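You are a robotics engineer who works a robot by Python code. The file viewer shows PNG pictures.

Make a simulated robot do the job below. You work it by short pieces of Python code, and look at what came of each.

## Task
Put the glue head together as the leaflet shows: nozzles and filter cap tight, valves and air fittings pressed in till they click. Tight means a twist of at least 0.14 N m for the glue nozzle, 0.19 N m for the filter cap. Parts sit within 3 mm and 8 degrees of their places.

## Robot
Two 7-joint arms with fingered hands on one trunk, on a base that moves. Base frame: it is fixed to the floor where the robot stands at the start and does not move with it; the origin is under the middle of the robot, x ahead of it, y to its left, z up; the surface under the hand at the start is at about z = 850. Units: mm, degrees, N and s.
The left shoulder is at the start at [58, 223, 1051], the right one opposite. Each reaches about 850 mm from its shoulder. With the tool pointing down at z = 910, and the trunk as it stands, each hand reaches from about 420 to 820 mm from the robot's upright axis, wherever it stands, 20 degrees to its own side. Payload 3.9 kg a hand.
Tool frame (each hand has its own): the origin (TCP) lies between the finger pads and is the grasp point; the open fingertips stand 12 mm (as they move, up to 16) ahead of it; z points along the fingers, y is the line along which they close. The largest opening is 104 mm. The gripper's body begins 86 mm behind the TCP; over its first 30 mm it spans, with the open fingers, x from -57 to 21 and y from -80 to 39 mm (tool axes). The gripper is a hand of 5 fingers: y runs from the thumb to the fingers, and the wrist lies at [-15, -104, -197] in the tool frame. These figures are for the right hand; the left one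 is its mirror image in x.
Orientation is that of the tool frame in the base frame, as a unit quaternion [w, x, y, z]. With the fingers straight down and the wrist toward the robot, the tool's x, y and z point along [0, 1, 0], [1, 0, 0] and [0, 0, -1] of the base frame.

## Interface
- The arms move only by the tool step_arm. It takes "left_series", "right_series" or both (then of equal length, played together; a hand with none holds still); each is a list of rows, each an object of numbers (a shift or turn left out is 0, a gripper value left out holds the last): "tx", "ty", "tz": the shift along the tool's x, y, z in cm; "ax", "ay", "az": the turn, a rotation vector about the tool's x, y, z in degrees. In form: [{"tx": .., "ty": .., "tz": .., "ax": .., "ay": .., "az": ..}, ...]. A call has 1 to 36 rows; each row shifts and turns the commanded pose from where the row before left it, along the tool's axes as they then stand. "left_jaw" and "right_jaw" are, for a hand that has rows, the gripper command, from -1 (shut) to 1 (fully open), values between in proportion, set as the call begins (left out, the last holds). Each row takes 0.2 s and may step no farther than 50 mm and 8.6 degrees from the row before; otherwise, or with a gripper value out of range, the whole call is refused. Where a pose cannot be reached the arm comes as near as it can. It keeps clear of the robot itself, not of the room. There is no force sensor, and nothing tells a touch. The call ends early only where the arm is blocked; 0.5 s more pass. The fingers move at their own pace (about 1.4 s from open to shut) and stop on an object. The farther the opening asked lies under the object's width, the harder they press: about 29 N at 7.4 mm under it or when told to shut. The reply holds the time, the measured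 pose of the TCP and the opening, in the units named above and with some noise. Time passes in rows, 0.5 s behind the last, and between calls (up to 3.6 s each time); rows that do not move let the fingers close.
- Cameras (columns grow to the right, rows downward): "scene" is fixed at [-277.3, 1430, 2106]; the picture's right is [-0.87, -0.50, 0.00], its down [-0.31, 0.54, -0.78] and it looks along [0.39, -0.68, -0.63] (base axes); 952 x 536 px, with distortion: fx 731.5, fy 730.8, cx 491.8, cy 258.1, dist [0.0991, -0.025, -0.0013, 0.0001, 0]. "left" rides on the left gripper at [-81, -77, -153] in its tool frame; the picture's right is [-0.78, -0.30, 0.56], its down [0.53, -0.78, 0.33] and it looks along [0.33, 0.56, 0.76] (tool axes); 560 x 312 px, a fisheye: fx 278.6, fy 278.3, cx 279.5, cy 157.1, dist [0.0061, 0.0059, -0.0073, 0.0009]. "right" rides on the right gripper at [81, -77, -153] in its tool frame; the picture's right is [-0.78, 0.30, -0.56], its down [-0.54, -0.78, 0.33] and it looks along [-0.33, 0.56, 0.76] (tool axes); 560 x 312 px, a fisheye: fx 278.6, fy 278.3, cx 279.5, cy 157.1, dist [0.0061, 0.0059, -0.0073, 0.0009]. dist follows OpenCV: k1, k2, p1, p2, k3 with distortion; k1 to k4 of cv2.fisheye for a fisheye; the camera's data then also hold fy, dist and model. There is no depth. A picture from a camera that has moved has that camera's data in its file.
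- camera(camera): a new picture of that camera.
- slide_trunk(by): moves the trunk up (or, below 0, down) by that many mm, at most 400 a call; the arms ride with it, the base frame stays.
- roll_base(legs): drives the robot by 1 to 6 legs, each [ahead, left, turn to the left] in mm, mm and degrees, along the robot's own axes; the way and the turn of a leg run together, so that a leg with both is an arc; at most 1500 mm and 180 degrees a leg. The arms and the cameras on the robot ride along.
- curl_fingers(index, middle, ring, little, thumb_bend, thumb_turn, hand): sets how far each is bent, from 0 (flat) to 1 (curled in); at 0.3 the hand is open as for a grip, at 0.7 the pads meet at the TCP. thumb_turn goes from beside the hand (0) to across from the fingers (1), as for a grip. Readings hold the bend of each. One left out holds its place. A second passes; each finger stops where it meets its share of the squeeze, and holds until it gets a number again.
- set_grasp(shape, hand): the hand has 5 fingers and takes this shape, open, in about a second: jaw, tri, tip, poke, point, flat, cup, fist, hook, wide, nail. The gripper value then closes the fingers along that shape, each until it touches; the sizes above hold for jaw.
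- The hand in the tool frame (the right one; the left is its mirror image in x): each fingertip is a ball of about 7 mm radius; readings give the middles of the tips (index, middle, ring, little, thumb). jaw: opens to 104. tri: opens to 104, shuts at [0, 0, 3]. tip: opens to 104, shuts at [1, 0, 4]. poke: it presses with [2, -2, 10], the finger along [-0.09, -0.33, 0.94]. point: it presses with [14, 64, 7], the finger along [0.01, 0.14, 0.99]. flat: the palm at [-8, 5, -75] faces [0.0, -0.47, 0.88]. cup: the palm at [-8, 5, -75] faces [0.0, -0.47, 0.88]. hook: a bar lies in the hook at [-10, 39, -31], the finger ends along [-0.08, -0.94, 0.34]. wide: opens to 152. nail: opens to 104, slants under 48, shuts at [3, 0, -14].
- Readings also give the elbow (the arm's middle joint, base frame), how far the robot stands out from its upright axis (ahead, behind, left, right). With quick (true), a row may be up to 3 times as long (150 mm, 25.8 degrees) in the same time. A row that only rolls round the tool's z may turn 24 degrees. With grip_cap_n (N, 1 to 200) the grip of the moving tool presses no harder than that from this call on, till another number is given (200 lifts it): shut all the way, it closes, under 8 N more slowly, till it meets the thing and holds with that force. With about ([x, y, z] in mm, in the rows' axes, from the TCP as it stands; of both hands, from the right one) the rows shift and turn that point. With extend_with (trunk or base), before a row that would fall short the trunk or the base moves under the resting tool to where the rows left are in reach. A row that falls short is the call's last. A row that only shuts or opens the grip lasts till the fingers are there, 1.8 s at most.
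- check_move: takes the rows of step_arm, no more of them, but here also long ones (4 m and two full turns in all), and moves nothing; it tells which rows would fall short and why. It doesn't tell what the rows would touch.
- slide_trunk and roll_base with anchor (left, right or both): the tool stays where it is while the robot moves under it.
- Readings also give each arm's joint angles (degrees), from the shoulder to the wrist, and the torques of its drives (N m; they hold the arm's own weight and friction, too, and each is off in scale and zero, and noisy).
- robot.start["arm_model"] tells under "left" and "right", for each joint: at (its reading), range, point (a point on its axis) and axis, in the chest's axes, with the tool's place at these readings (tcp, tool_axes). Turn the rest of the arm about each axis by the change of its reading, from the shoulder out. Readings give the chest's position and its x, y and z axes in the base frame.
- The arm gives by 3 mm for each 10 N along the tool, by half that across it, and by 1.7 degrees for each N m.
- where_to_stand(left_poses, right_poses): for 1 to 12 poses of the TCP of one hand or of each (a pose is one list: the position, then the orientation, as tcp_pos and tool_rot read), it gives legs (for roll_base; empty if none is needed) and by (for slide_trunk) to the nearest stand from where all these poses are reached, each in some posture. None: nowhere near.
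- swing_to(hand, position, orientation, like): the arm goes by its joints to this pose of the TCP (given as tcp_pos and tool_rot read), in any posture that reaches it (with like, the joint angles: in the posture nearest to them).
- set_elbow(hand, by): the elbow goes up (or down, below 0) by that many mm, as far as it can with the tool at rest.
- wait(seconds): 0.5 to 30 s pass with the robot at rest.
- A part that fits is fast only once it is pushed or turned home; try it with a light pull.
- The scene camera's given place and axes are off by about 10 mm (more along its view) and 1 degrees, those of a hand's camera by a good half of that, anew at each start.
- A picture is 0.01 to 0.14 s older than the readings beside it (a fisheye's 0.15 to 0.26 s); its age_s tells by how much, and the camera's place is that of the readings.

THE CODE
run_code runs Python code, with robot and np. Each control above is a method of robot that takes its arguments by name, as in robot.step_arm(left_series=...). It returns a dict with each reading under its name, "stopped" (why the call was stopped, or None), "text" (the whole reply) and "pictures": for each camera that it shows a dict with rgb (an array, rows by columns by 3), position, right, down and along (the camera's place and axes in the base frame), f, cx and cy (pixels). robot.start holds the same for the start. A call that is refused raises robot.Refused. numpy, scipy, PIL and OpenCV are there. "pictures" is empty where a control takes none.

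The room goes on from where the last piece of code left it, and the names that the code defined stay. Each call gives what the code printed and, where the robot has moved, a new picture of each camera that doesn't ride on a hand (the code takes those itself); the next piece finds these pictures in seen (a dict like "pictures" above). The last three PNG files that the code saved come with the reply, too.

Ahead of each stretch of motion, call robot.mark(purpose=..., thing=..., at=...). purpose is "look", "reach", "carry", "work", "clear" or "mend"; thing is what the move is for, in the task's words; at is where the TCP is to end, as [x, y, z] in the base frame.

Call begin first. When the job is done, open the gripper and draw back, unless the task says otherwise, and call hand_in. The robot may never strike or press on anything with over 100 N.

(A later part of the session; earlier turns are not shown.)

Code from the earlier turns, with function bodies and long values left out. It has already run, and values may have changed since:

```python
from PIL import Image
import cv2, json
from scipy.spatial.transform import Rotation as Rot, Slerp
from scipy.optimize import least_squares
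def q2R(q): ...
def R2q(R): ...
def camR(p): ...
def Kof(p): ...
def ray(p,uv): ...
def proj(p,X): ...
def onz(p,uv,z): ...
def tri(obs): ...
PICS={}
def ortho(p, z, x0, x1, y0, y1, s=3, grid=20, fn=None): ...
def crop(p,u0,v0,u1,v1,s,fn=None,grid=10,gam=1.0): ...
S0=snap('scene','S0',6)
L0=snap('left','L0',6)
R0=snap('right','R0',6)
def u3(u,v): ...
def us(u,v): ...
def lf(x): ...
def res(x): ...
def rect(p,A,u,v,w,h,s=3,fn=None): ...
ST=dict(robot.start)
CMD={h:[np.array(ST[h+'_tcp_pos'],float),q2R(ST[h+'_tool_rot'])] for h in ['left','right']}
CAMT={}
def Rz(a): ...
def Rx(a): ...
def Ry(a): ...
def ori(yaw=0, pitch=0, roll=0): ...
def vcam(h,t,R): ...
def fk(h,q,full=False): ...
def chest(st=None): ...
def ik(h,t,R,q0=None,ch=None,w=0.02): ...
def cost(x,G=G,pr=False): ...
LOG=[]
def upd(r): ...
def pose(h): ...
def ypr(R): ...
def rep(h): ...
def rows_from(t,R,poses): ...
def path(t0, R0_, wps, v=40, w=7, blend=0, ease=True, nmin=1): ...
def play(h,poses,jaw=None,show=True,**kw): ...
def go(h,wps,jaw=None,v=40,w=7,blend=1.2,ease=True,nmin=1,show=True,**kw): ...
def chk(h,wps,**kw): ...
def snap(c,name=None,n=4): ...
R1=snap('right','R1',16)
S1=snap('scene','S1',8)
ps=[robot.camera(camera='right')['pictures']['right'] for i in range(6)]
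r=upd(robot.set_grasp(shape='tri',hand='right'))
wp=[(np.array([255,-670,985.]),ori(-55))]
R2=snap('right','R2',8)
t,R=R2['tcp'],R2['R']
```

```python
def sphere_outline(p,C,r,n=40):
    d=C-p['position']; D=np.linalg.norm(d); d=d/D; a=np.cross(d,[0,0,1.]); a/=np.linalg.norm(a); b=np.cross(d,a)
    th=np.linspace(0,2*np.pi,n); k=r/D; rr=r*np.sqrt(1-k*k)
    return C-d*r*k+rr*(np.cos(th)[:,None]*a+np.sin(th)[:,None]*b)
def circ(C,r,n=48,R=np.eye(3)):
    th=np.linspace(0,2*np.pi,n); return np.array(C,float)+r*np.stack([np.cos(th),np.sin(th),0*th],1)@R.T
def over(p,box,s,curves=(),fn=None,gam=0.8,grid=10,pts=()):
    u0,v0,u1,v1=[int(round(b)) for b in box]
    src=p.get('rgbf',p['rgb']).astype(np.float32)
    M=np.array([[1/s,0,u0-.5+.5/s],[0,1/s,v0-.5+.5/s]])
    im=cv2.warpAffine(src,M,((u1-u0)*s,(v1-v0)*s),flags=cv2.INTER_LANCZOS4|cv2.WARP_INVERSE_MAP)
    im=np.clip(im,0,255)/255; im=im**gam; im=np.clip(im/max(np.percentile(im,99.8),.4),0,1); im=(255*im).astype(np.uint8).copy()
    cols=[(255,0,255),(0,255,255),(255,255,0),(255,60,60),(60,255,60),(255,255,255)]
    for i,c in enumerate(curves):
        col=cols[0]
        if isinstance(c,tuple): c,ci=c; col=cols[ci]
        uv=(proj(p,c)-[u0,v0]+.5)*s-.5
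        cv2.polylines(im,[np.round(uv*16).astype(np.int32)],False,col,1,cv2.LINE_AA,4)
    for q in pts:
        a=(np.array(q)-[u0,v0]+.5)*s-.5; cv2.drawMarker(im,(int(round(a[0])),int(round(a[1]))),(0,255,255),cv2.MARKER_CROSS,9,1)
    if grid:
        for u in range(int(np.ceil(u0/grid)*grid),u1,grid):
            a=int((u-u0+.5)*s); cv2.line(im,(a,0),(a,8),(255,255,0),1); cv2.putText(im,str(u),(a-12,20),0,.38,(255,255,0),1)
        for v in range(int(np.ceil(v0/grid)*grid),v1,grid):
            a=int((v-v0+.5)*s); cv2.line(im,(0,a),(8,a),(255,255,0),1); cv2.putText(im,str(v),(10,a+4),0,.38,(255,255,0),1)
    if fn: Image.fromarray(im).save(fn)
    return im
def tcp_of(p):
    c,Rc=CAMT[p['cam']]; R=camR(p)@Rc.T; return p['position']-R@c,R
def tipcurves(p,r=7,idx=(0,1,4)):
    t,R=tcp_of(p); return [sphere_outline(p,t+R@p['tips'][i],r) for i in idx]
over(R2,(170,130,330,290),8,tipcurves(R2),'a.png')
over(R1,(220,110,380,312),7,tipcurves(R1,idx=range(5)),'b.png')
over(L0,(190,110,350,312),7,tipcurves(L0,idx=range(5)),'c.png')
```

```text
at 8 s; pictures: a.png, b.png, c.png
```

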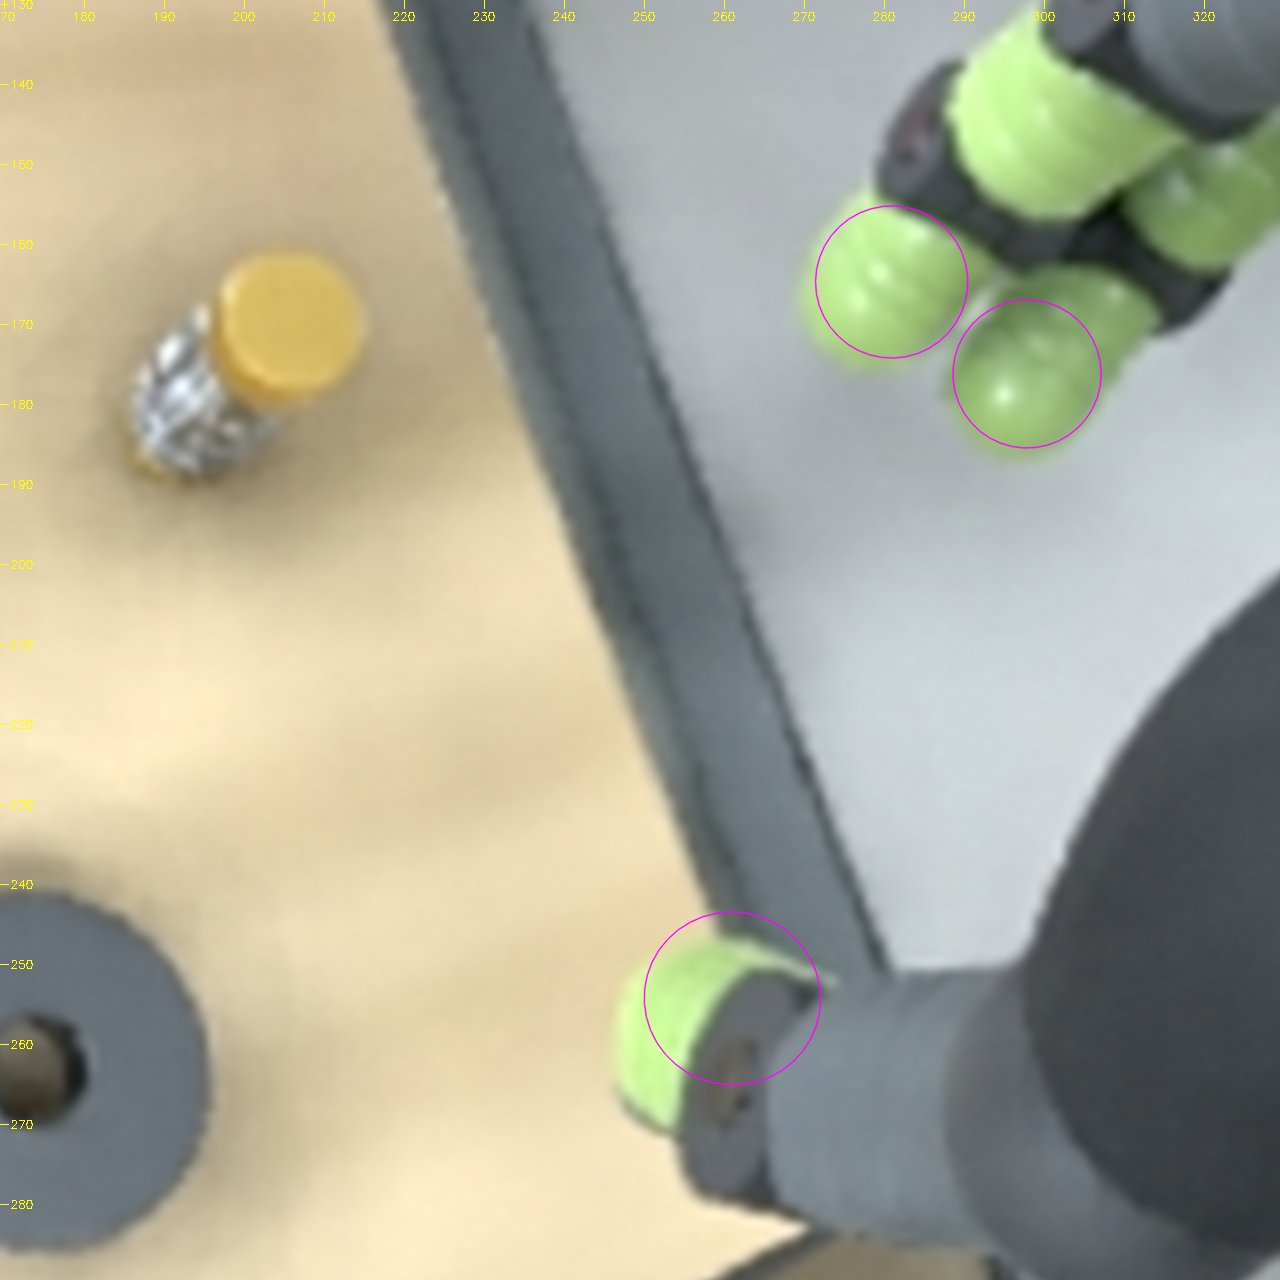

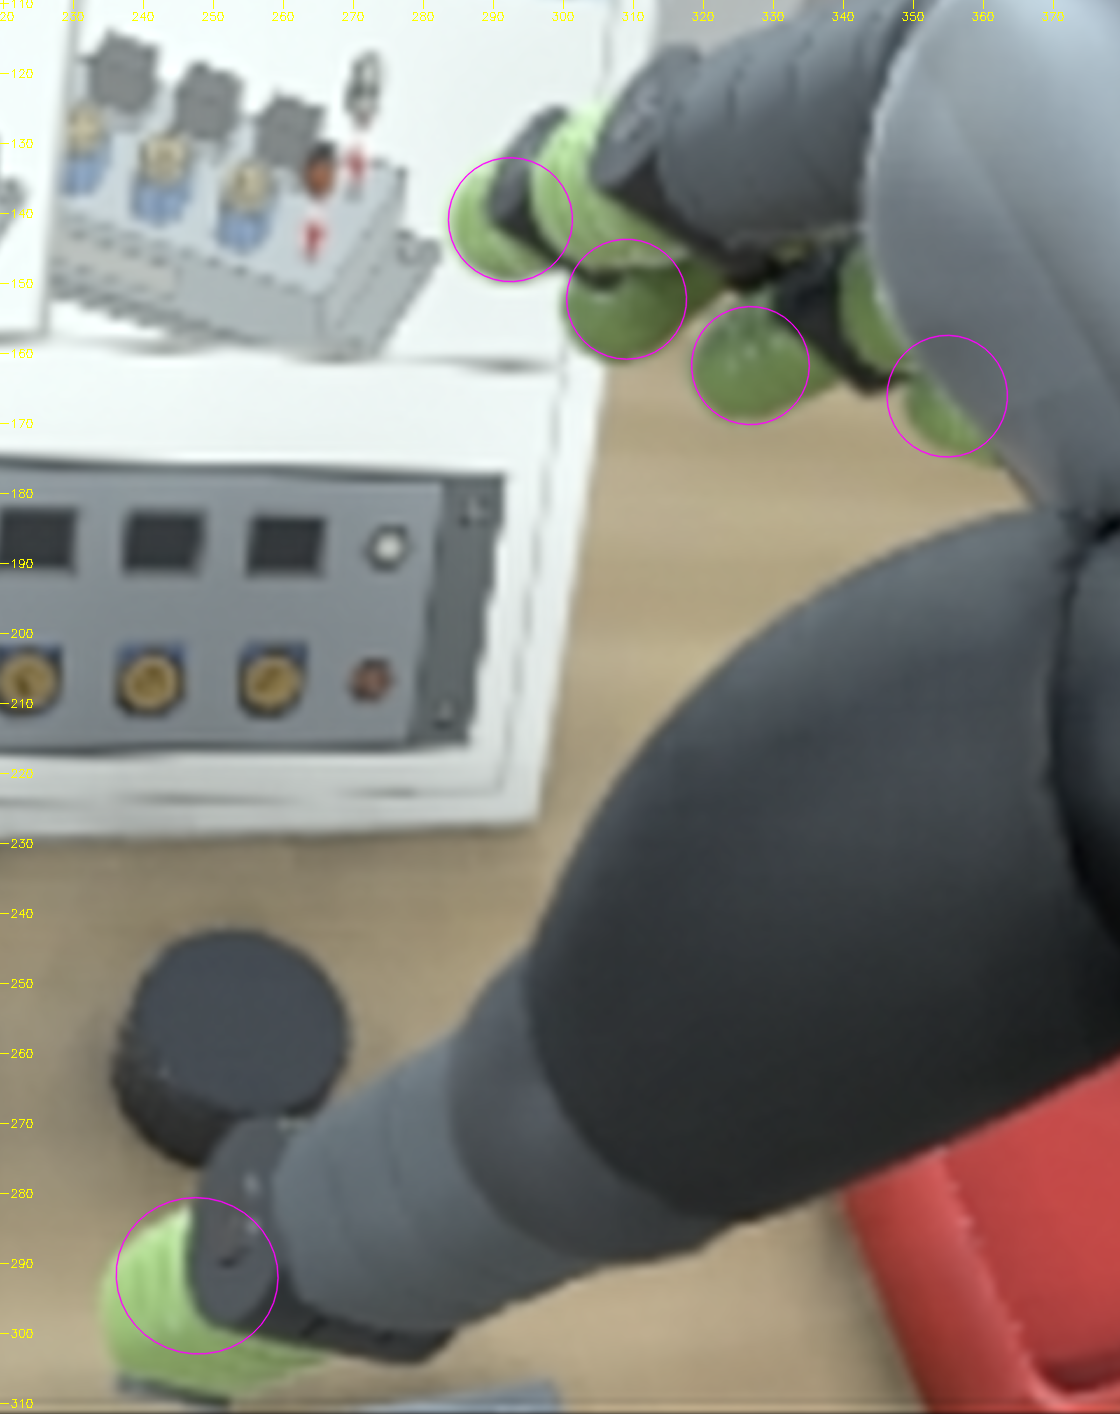

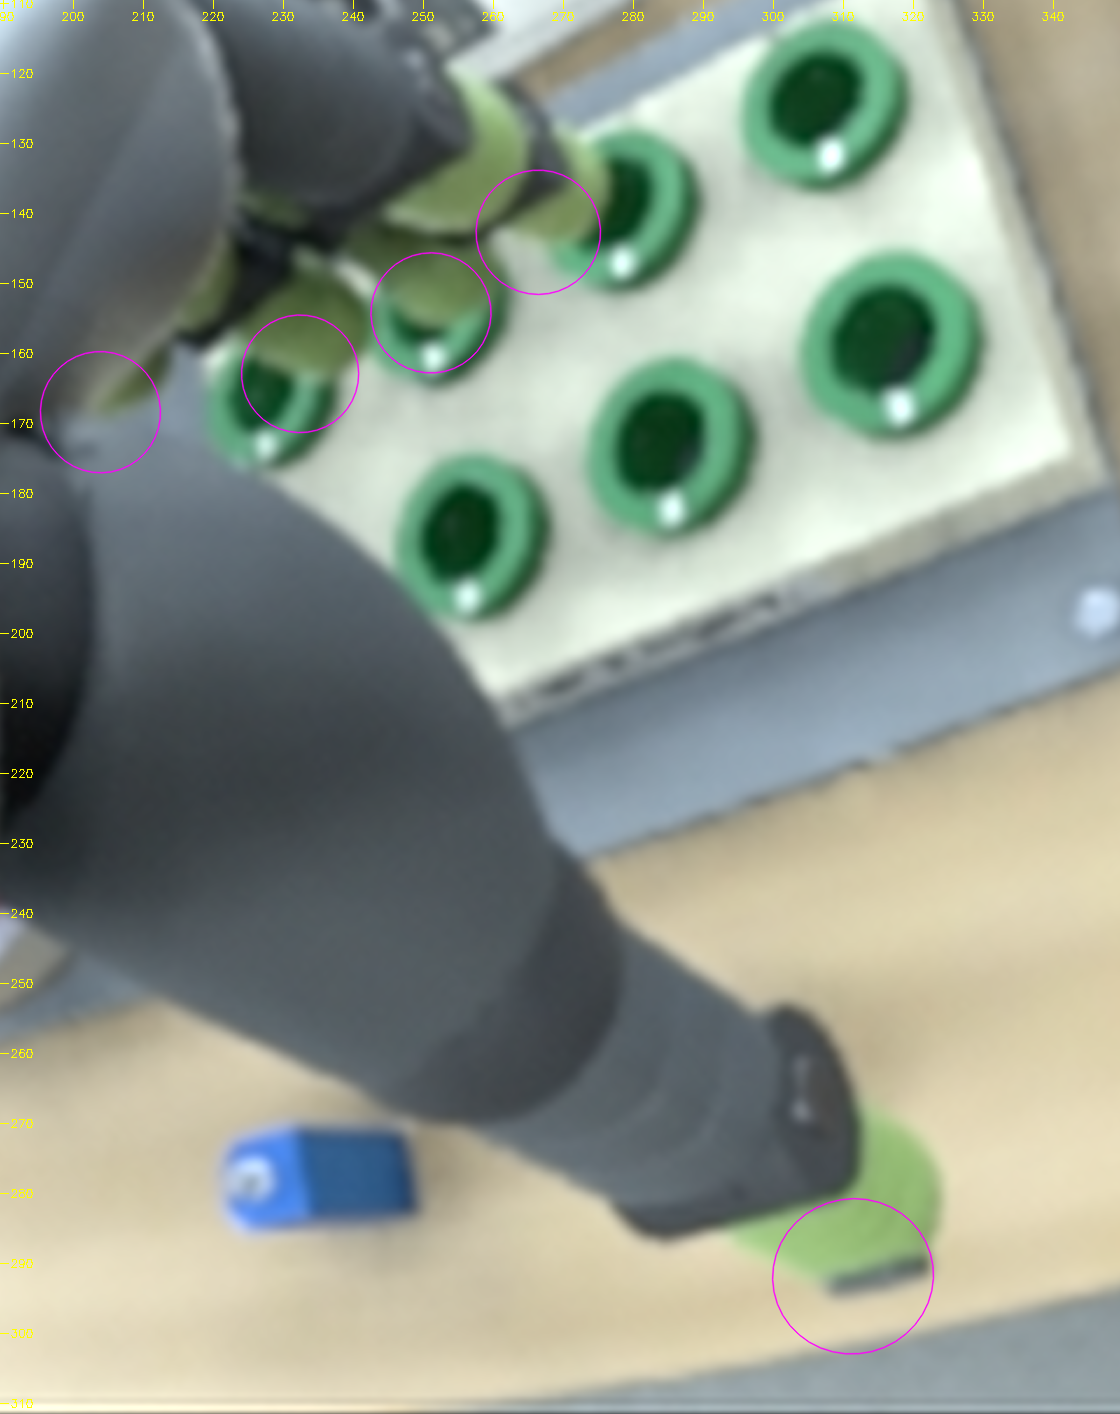

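```python
# mean nominal mount from readings
def meanmount(c):
    ps=[p for p in PICS.values() if p['cam']==c]
    cs=np.array([p['R'].T@(p['position']-p['tcp']) for p in ps]); Rs=Rot.from_matrix([p['R'].T@camR(p) for p in ps])
    return cs.mean(0),Rs.mean().as_matrix(),cs.std(0)
Mr=np.array([[-0.78,0.30,-0.56],[-0.54,-0.78,0.33],[-0.33,0.56,0.76]]).T
print(meanmount('right'))
c,Rc,_=meanmount('right'); CAMT['right']=(np.array([81.,-76.7,-153.2]),Rc)
Mx=np.diag([-1,1,1.]); CAMT['left']=(Mx@CAMT['right'][0],Mx@Rc@Mx)
print(CAMT['left'], meanmount('left'))
DEL={c:np.zeros(6) for c in ('left','right','scene')}
def cal(p,D=None):
    d=(D or DEL)[p['cam']]; q=dict(p); R=camR(p)
    q['position']=p['position']+R@d[:3]; M=R@Rot.from_rotvec(np.radians(d[3:])).as_matrix(); q['right'],q['down'],q['along']=M.T
    q['raw']=p
    return q
def blob(p,uv,r=4,dark=True,ch=None,it=3):
    g=p['rgbf'].mean(2) if ch is None else p['rgbf']@np.array(ch,float)
    u,v=uv
    for _ in range(it):
        n=int(r+3); x0,y0=int(round(u))-n,int(round(v))-n
        Y,X=np.mgrid[max(y0,0):min(y0+2*n+1,g.shape[0]),max(x0,0):min(x0+2*n+1,g.shape[1])]; w=g[Y,X]; d=np.hypot(X-u,Y-v)
        bg=np.median(w[(d>r)&(d<r+2)]); a=(bg-w) if dark else (w-bg); a=a*(d<=r); a=np.clip(a/np.percentile(a[d<=r],92),0,1); a=np.clip((a-.25)/.5,0,1)
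        u,v=(a*X).sum()/a.sum(),(a*Y).sum()/a.sum()
    return np.array([u,v])
over(R0,(60,70,280,270),7,(),'a.png'); over(L0,(380,0,560,130),9,(),'b.png')
over(R2,(180,155,220,195),24,(),'c.png',grid=5)
```

```text
(array([  81.02,  -76.48, -153.35]), array([[-0.78, -0.54, -0.33],
       [ 0.3 , -0.78,  0.56],
       [-0.56,  0.33,  0.76]]), array([0.24, 0.37, 0.82]))
(array([ -81. ,  -76.7, -153.2]), array([[-0.78,  0.54,  0.33],
       [-0.3 , -0.78,  0.56],
       [ 0.56,  0.33,  0.76]])) (array([ -82.02,  -75.72, -154.18]), array([[-0.78,  0.53,  0.34],
       [-0.29, -0.78,  0.56],
       [ 0.56,  0.33,  0.76]]), array([0., 0., 0.]))
at 8 s; pictures: a.png, b.png, c.png
```

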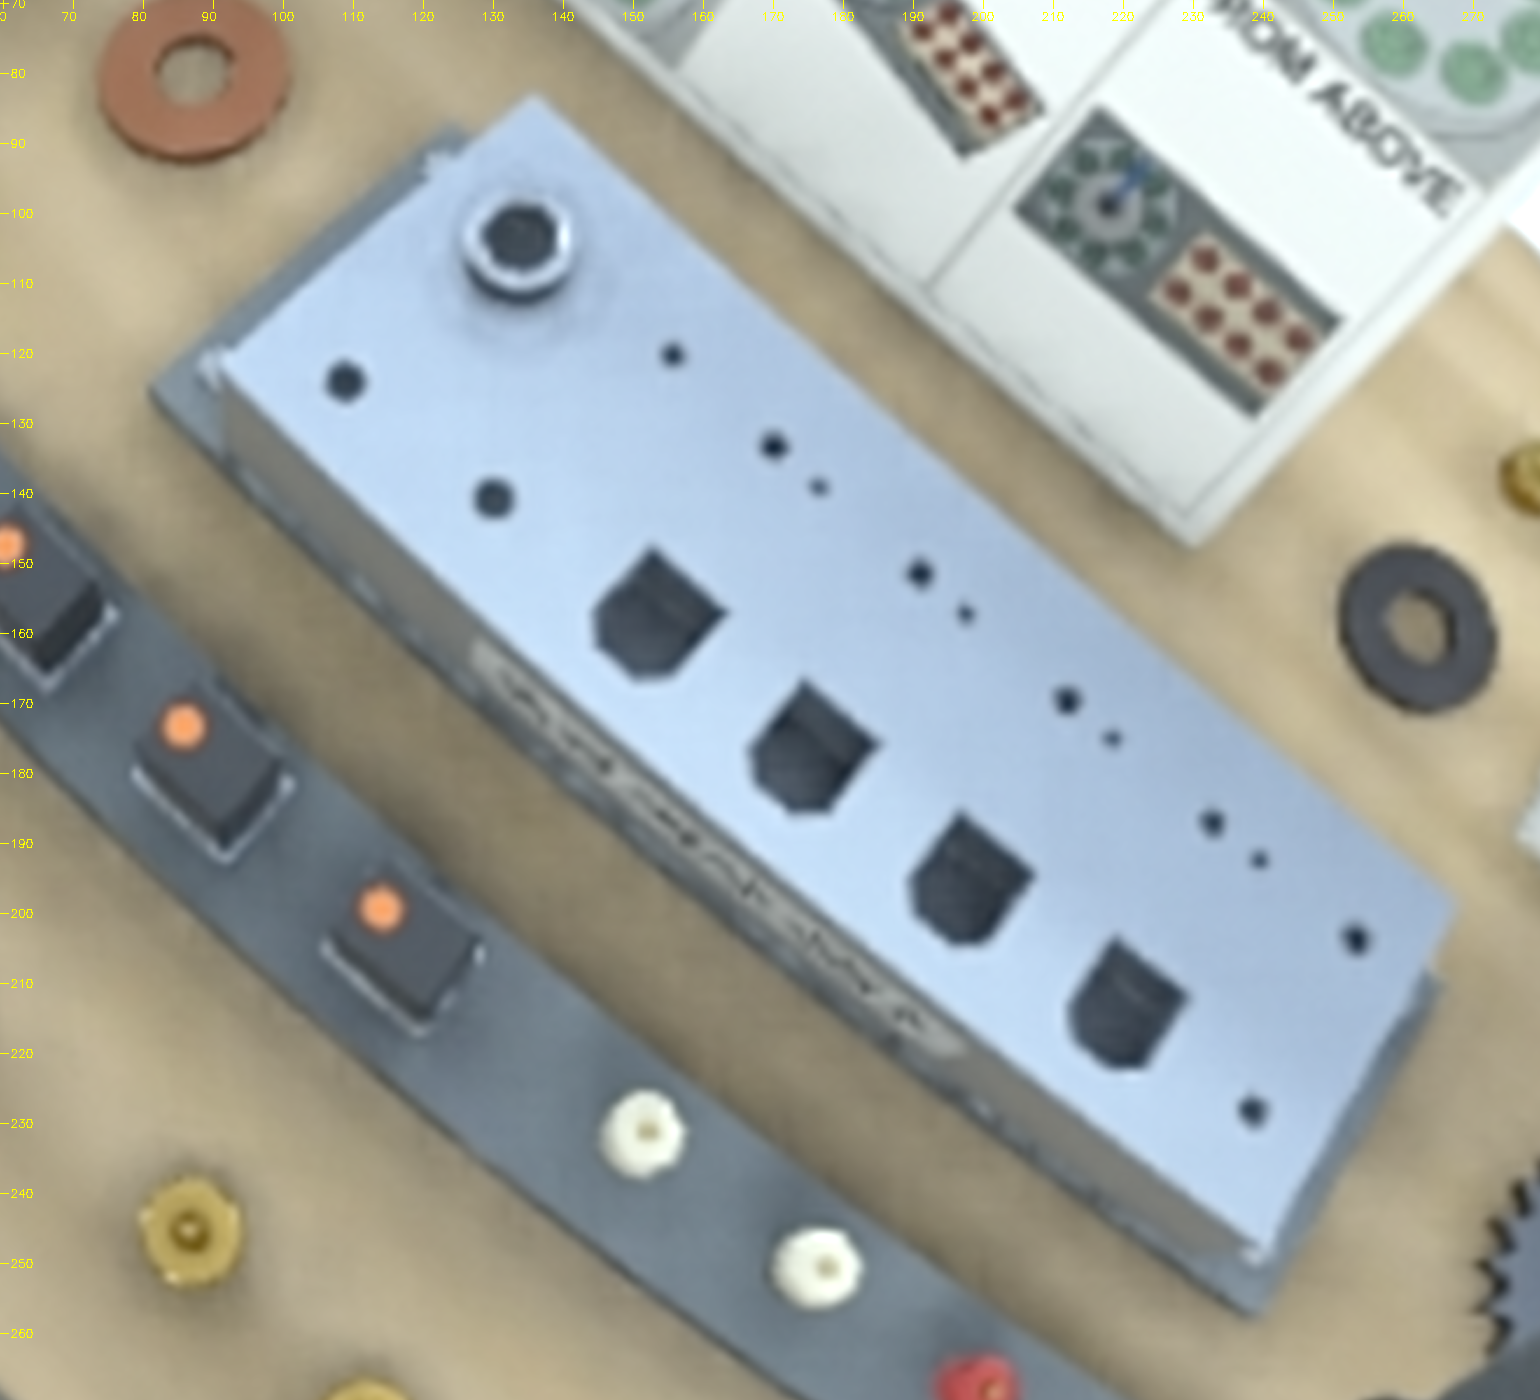

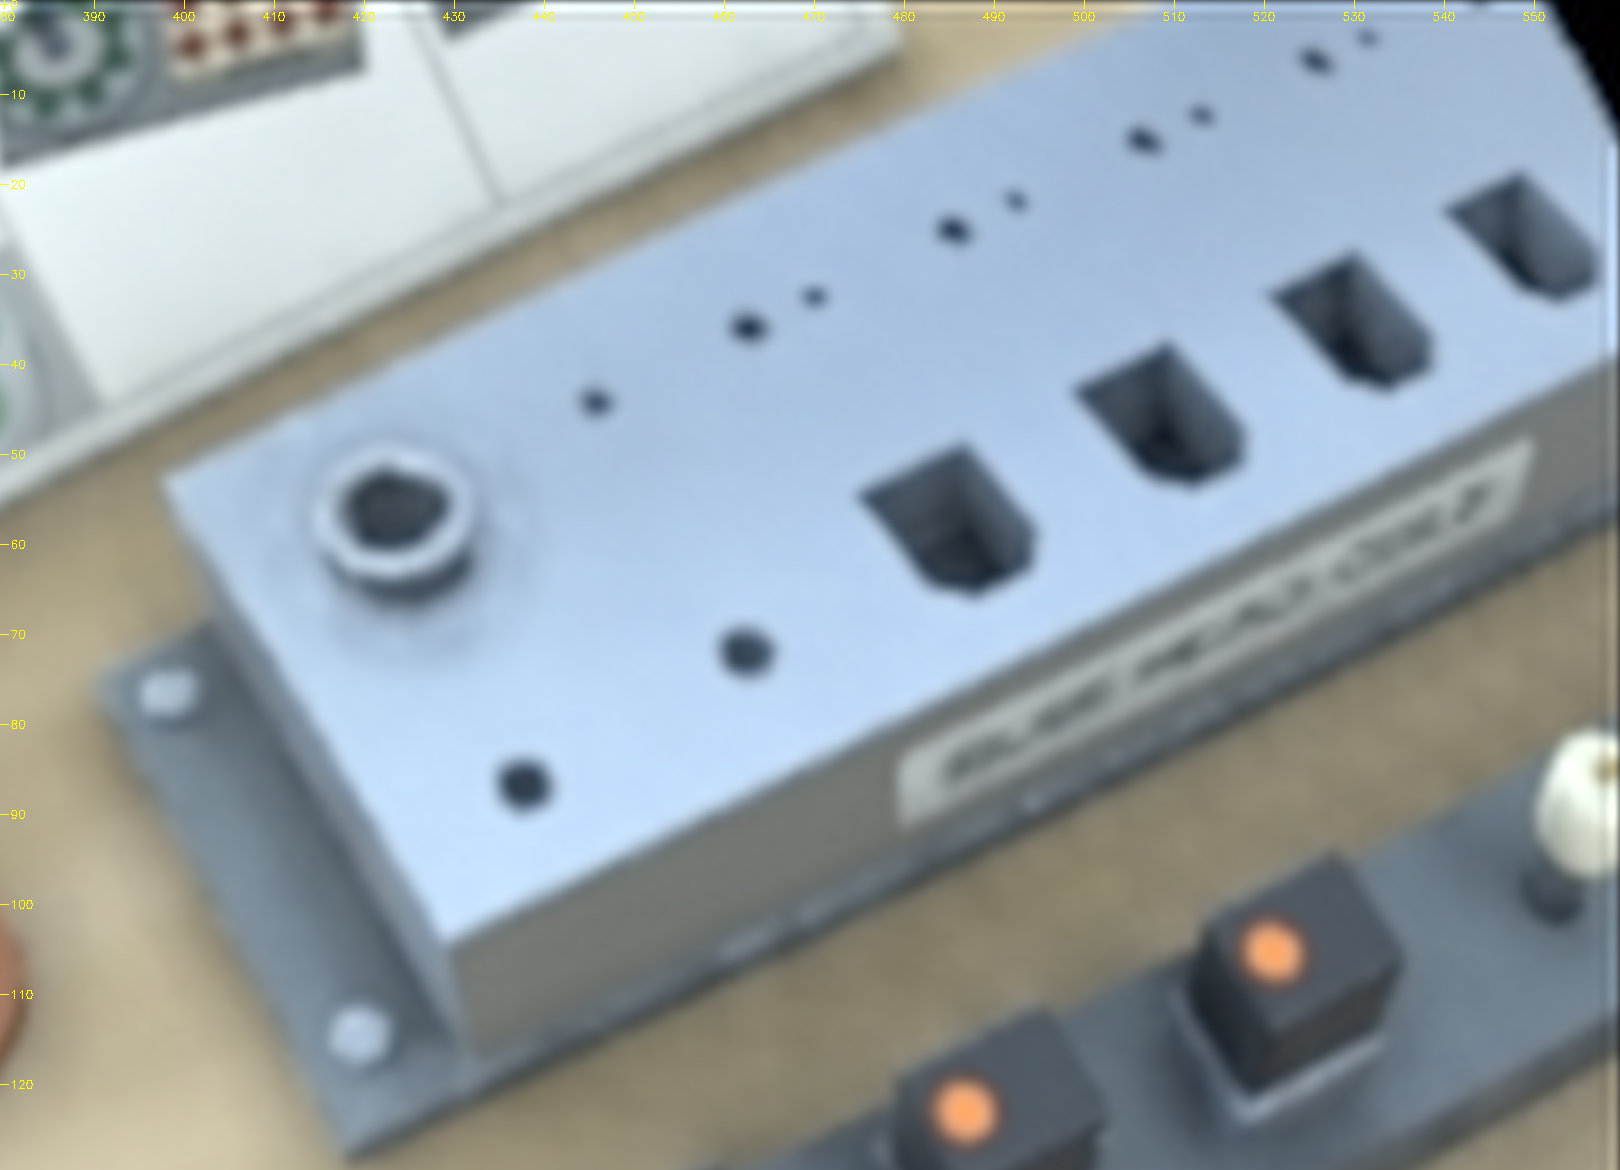

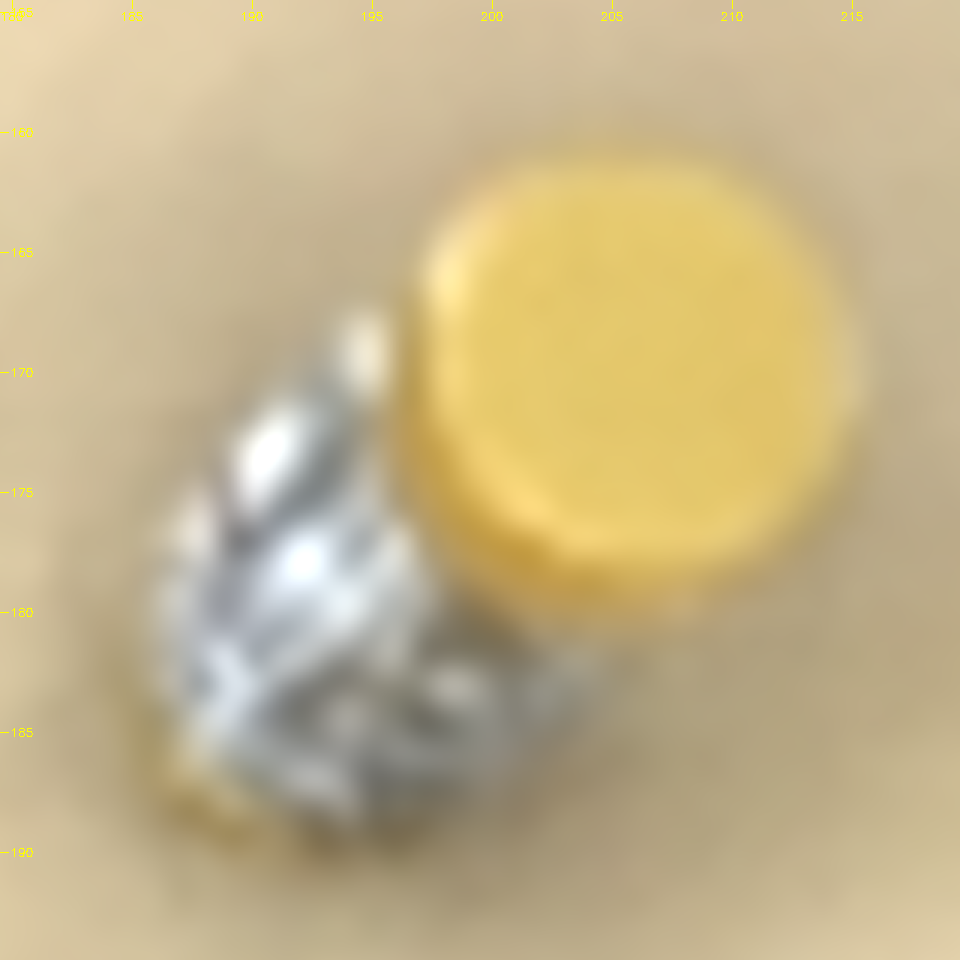

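```python
OBS={}   # (pic,lm)->(uv,sigma)
TIPS=[]  # (pic,idx,uv,sigma)
def cp(o,s,X,Y): return np.array([o[0]+(X+.5)/s-.5,o[1]+(Y+.5)/s-.5])
def add(pic,lm,uv,sg=0.25,r=None,**k):
    if r: uv=blob(PICS[pic],uv,r,**k)
    OBS[(pic,lm)]=(np.array(uv,float),sg)
HOLES=['h1','h2','th','va1','vb1','va2','vb2','va3','vb3','va4','vb4','fw','fo']
for n,xy in zip(HOLES,[(345,381),(494,498),(672,354),(773,446),(819,486),(920,573),(966,613),(1067,700),(1112,738),(1212,822),(1259,859),(1356,939),(1252,1110)]): add('R0',n,cp((60,70),7,*xy),r=4.5 if n[0]=='h' else 3.3)
for n,xy in zip(HOLES,[(524,785),(746,651),(596,402),(748,328),(814,297),(953,230),(1016,201),(1143,140),(1201,115),(1316,61)]): add('L0',n,cp((380,0),9,*xy),r=4.5 if n[0]=='h' else 3.3)
add('R0','boss',cp((60,70),7,519,238),.4); add('L0','boss',cp((380,0),9,394,507),.4)
for n,a,b in [('d1',(115,370),(1231,481)),('d2',(182,444),(1349,426)),('d3',(259,521),(1462,371)),('d4',(344,600),(1564,317))]:
    add('R0',n,u3(*a),r=5,dark=False,ch=[1,0,-.5]); add('L0',n,u3(*b),r=5,dark=False,ch=[1,0,-.5])
add('R0','ringA',u3(262,240),.5); add('L0','ringA',u3(1102,330),.5)
add('R0','m2',u3(100,605),.6); add('L0','m2',u3(1472,597),.6)
add('R0','bolt',u3(269,115),.5); add('L0','bolt',u3(957,302),.5)
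add('R0','bolt2',u3(38,287),.5); add('L0','bolt2',u3(1040,591),.5)
add('R0','cap',u3(1104,844),.7); add('R1','cap',(254,256),.5)
TIPS+=[('R2',0,(279.5,165.8),.7),('R2',1,(297.3,177.5),.7),('R2',4,(258.8,259),2),('R1',0,(292.9,140.7),.7),('R1',1,(308.9,152.6),.7),('R1',2,(327,161.3),.7),('R1',4,(246.8,295.5),2),
 ('L0',0,(267.5,134.8),.7),('L0',1,(251.6,147.1),.7),('L0',2,(233.5,154.8),.7),('L0',4,(311,280.5),3)]
LM={}; ZG={'blk':HOLES[:], 'dots':['d1','d2','d3','d4']}; ZP={'ringA':(855,2)}
from scipy.sparse import lil_matrix
def BA(show=True,psig=(0.25,0.05)):
    names=sorted({l for (_,l) in OBS}); pics=sorted({p for (p,_) in OBS}|{t[0] for t in TIPS})
    for l in names:
        if l not in LM:
            o=[(cal(PICS[p]),v[0]) for (p,k),v in OBS.items() if k==l]
            LM[l]=tri(o)[0] if len(o)>1 else onz(o[0][0],o[0][1],900)[0]
    cams=['left','right']; zs=list(ZG)
    x0=np.r_[np.concatenate([DEL[c] for c in cams]),np.concatenate([LM[l] for l in names]),[np.mean([LM[l][2] for l in ZG[z] if l in LM]) for z in zs],np.zeros(6*len(pics))]
    ix={l:i for i,l in enumerate(names)}; byp={p:[(l,v) for (q,l),v in OBS.items() if q==p] for p in pics}
    def f(x,lab=None):
        D={c:x[6*i:6*i+6] for i,c in enumerate(cams)}; X=x[12:12+3*len(names)].reshape(-1,3); Z=x[12+3*len(names):][:len(zs)]; E=x[-6*len(pics):].reshape(-1,6)
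        r=[D[c]/np.array([4,4,4,.5,.5,.5]) for c in cams]
        for j,pn in enumerate(pics):
            p=PICS[pn]; q=cal(p,{p['cam']:D[p['cam']]+E[j]}); r.append(E[j]/np.repeat(psig,3))
            if byp[pn]:
                e=proj(q,X[[ix[l] for l,_ in byp[pn]]])-np.array([v[0] for _,v in byp[pn]]); r.append((e/np.array([v[1] for _,v in byp[pn]])[:,None]).ravel())
                if lab is not None: lab+=[(pn,l,ee) for (l,_),ee in zip(byp[pn],e)]
        for pn,i,uv,sg in TIPS:
            p=PICS[pn]; t,R=tcp_of(p); e=proj(cal(p,D),t+R@p['tips'][i])[0]-uv; r.append(e/sg)
            if lab is not None: lab.append((pn,'tip%d'%i,e))
        for k,z in enumerate(zs): r.append(np.array([(X[ix[l],2]-Z[k])/.05 for l in ZG[z] if l in ix]))
        r.append(np.array([(X[ix[l],2]-z)/s for l,(z,s) in ZP.items() if l in ix])); r.append((X[:,2]-900)/200)
        return np.concatenate(r)
    s=least_squares(f,x0,loss='soft_l1',f_scale=2,x_scale='jac',max_nfev=30)
    for i,c in enumerate(cams): DEL[c]=s.x[6*i:6*i+6].copy()
    for l in names: LM[l]=s.x[12+3*ix[l]:][:3].copy()
    lab=[]; f(s.x,lab); sd=np.sqrt(np.diag(np.linalg.pinv(s.jac.T@s.jac)))
    if show:
        print('left',DEL['left'],sd[:6]); print('right',DEL['right'],sd[6:12]); print('Z',dict(zip(zs,s.x[12+3*len(names):][:len(zs)].round(1))),sd[12+3*len(names):][:len(zs)])
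        print('rms',np.sqrt(np.mean([e@e for _,l,e in lab if l[:3]!='tip'])),'big',[(a,b,e.round(1).tolist()) for a,b,e in lab if np.linalg.norm(e)>(0.7 if b[:3]!='tip' else 1.5)])
        print('picdev',{p:e.round(2).tolist() for p,e in zip(pics,s.x[-6*len(pics):].reshape(-1,6)) if np.abs(e/np.repeat(psig,3)).max()>1.5})
    return s
BA()
for l in LM: print(l,LM[l])
p=cal(R2); B=onz(p,(192.8,182.3),850)[0]; print(B)
for z in (885,890,895,900,905): print(z,onz(p,(206.3,169.5),z)[0])
```

```text
left [-2.65  3.74 -7.25 -0.36  0.49  0.18] [1.12 1.3  1.86 0.32 0.25 0.15]
right [ 0.21 -0.24  5.22  0.03  0.26  0.21] [0.92 1.08 1.43 0.28 0.23 0.16]
Z {'blk': np.float64(902.4), 'dots': np.float64(912.8)} [2.63 2.59]
rms 0.22546458325349608 big [('R0', 'd1', [0.5, 0.6]), ('R2', 'tip4', [1.6, -1.0]), ('L0', 'tip4', [1.3, -2.6])]
picdev {}
bolt [689.32 368.17 857.85]
bolt2 [496.21 405.54 851.96]
boss [594.68 181.03 913.07]
cap [ 539.   -479.01  863.62]
d1 [470.94 293.34 912.85]
d2 [461.48 234.96 912.84]
d3 [452.09 177.54 912.84]
d4 [442.78 120.13 912.84]
fo [506.2  -81.37 902.45]
fw [560.69 -90.36 902.45]
h1 [542.83 195.36 902.45]
h2 [539.4  149.21 902.45]
m2 [372.27 228.56 898.82]
ringA [611.19 302.33 854.09]
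th [596.99 133.83 902.45]
va1 [591.53 100.12 902.45]
va2 [583.89  52.6  902.45]
va3 [576.22   4.94 902.45]
va4 [568.47 -42.5  902.45]
vb1 [589.04  85.34 902.45]
vb2 [581.35  37.65 902.45]
vb3 [573.59  -9.74 902.45]
vb4 [566.29 -57.62 902.45]
[ 311.91 -685.09  850.  ]
885 [ 313.93 -690.16  885.  ]
890 [ 313.2  -687.71  890.  ]
895 [ 312.47 -685.26  895.  ]
900 [ 311.74 -682.81  900.  ]
905 [ 311.01 -680.37  905.  ]
at 8 s; pictures: none, as the robot has not moved
```

```python
def meas(h):
    p=robot.camera(camera=h)['pictures'][h]; p=dict(p); p['cam']=h; return tcp_of(p)
def dev(h):
    t,R=meas(h); c,C=CMD[h]; return t-c,np.degrees(Rot.from_matrix(R@C.T).as_rotvec())
def aim(h,t,R):
    # command that brings the measured TCP to (t,R), with the present offset
    dt,dr=dev(h); return np.array(t,float)-dt,Rot.from_rotvec(np.radians(-dr)).as_matrix()@R
print(dev('right'))
robot.mark(purpose='reach',thing='filter',at=[312,-685,891])
t,R=aim('right',[312.3,-685.2,891.5],ori(-55))
go('right',[(t+[0,0,45],R),(t,R)],jaw=-0.15,v=25)
R3=snap('right','R3',8); print(tcp_of(R3)[0],ypr(tcp_of(R3)[1]),ST['right_fingertips'])
p=cal(R3)
over(p,(220,150,330,270),10,tipcurves(p['raw'])[:0]+[circ([312.3,-685.2,895],8.5),circ([312.3,-685.2,850],8.5)],'a.png')
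crop(R3,0,0,560,312,3,'b.png',20)
```

```text
(array([ 0.31, -2.6 ,  2.82]), array([-0.07, -0.31,  0.07]))
[9.3] right tcp [ 313.3 -684.2  889.5] ypr [-54.72  -0.14  -0.07] err [ 1.31 -1.6   0.82] rerr [ 0.   -0.17  0.34] w 44.4 stopped None
    q [117.0, 112.7, -92.9, 102.4, 60.7, -77.2, 43.8] tq [1.49, -4.45, 6.4, 0.55, -0.44, 0.52, 0.1]
[ 314.23 -684.41  889.5 ] [-54.83  -0.07  -0.07] [[9.5, 29.3, 4.0], [-10.4, 28.7, 4.3], [-25.4, -6.8, -54.3], [-36.6, -8.2, -61.1], [-0.5, -30.2, 3.2]]
at 10 s; pictures: scene, a.png, b.png
```

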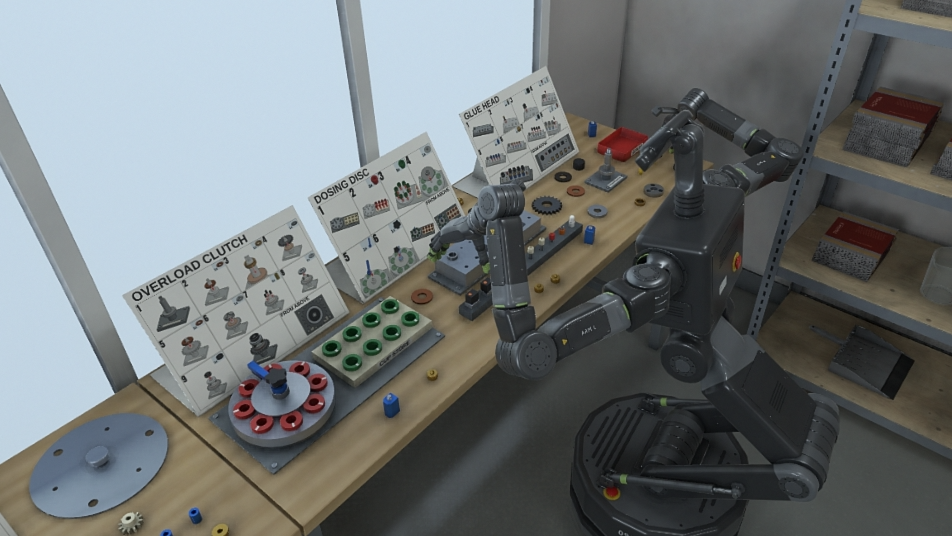

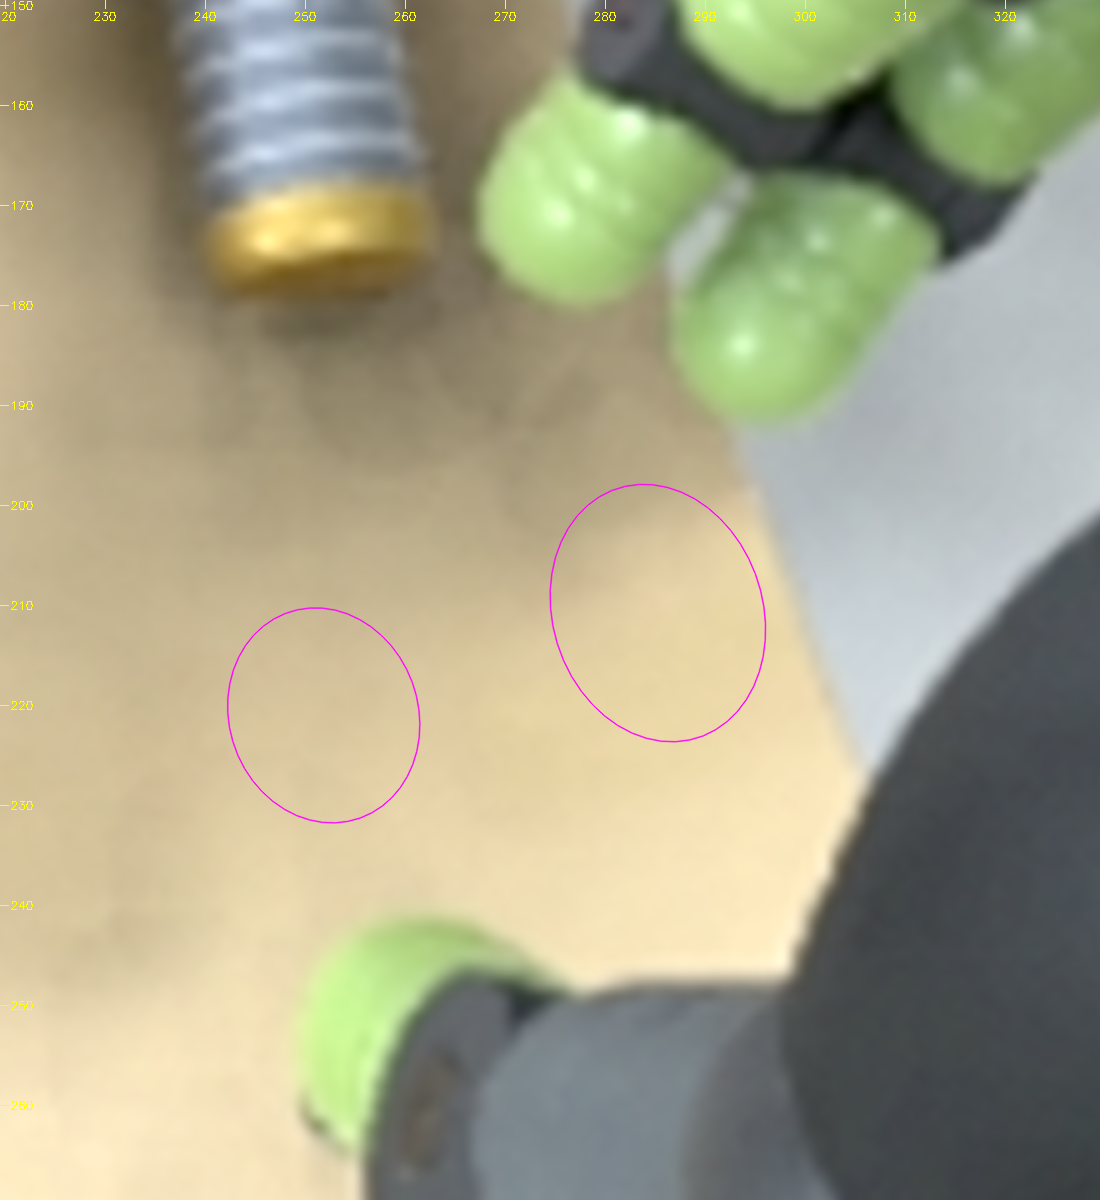

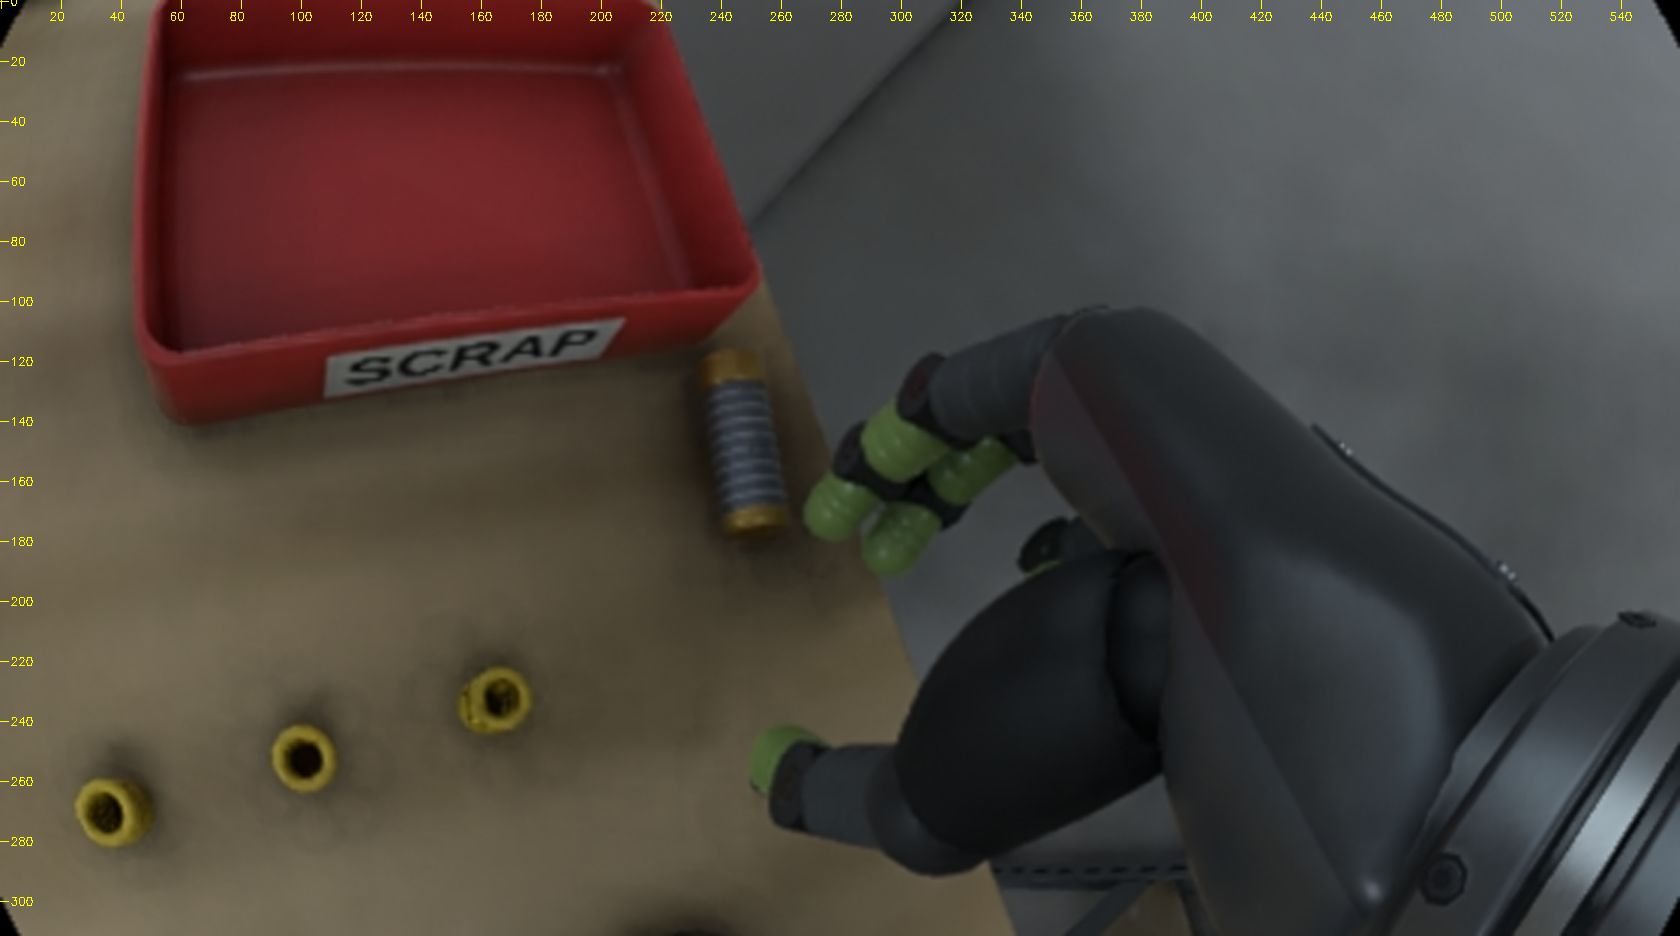

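```python
R3b=snap('right','R3b',8); print(tcp_of(R3b)[0],ypr(tcp_of(R3b)[1]))
crop(R3b,0,0,560,312,3,'b.png',20)
for nm,a,b in [('sp1',(148,609),(100,813)),('sp2',(273,580),(304,759)),('sp3',(397,549),(500,699)),('lab1',(299,338),(328,358)),('lab2',(493,313),(625,319)),('lab3',(299,365),(324,396))]:
    print(nm,tri([(cal(R2),u3(*a)),(cal(R3),u3(*b))]))
p=cal(R3)
for z in (855,858.5,862): print(onz(p,[(241.8,116.5),(251.8,177)],z),onz(p,[(240,173),(263,172)],z))
print('edge',onz(p,[u3(760,262),u3(1015,930)],850),onz(cal(R2),[u3(540,5),u3(780,735)],850))
print(LOG[-1]['text'])
```

```text
[ 314.21 -684.41  889.51] [-54.83  -0.07  -0.07]
sp1 (array([ 348.  , -533.94,  867.3 ]), [array([-1.6, -0.6]), array([2.7, 0.9])])
sp2 (array([ 341.7 , -576.54,  860.4 ]), [array([-0.8,  0.1]), array([ 1.3, -0.2])])
sp3 (array([ 335.15, -619.9 ,  859.83]), [array([-0.5,  0.3]), array([ 0.7, -0.5])])
lab1 (array([ 428.49, -617.85,  841.8 ]), [array([-0.,  0.]), array([ 0.1, -0.1])])
lab2 (array([ 405.21, -687.34,  865.18]), [array([ 0.1, -0.6]), array([-0.1,  0.9])])
lab3 (array([ 429.6 , -618.32,  816.65]), [array([-0.2,  0.2]), array([ 0.3, -0.2])])
[[ 392.66 -719.97  855.  ]
 [ 342.82 -700.92  855.  ]] [[ 349.68 -692.87  855.  ]
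 [ 342.4  -712.94  855.  ]]
[[ 391.6  -717.28  858.5 ]
 [ 342.71 -698.6   858.5 ]] [[ 349.44 -690.7   858.5 ]
 [ 342.29 -710.38  858.5 ]]
[[ 390.54 -714.59  862.  ]
 [ 342.59 -696.27  862.  ]] [[ 349.19 -688.52  862.  ]
 [ 342.19 -707.83  862.  ]]
edge [[ 419.32 -752.01  850.  ]
 [ 197.57 -716.85  850.  ]] [[ 585.26 -783.27  850.  ]
 [ 212.68 -722.41  850.  ]]
time: 9.3
left_tcp_pos: [421.6, 389.2, 1105.6]
left_tool_rot: [-0.001, 0.707, 0.707, -0.001]
left_width: 103.7
left_shape: jaw
left_bend: [0.3, 0.3, 0.3, 0.3, 0.3, 0.97]
left_fingertips: [[-6.4, 57.8, 2.8], [10.8, 58.6, 4.1], [28.3, 59.7, 0.2], [44.0, 57.0, -18.5], [-0.9, -58.8, 2.1]]
left_joint angles: [93.8, 67.3, -26.9, 107.3, 81.0, -115.5, 29.3]
left_joint torques: [8.87, 1.49, 4.49, -0.71, -0.33, 0.61, 0.02]
left_elbow: [196.1, 522.6, 1051.4]
right_tcp_pos: [313.3, -684.2, 889.5]
right_tool_rot: [-0.001, 0.953, 0.303, -0.001]
right_width: 44.4
right_shape: tri
right_bend: [0.53, 0.53, 0.95, 0.96, 0.52, 1.0]
right_fingertips: [[9.5, 29.3, 4.0], [-10.4, 28.7, 4.3], [-25.4, -6.8, -54.3], [-36.6, -8.2, -61.1], [-0.5, -30.2, 3.2]]
right_joint angles: [117.0, 112.7, -92.9, 102.4, 60.7, -77.2, 43.8]
right_joint torques: [1.49, -4.45, 6.4, 0.55, -0.44, 0.52, 0.1]
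right_elbow: [-45.1, -533.7, 1012.7]
right joints allow a turn about the tool's z of: [70.0, -130.0]
trunk travel left (down, up): [-175.0, 216.0]
robot x, y, heading: [-0.6, 2.4, 0.0]
stands out: [498.0, 425.0, 597.0, 747.0]
chest position: [19.2, -0.4, 1054.6]
chest axes: [[0.9855, 0.0001, -0.1698], [0.0, 1.0, 0.0007], [0.1698, -0.0006, 0.9855]]
at 10 s; pictures: b.png
```

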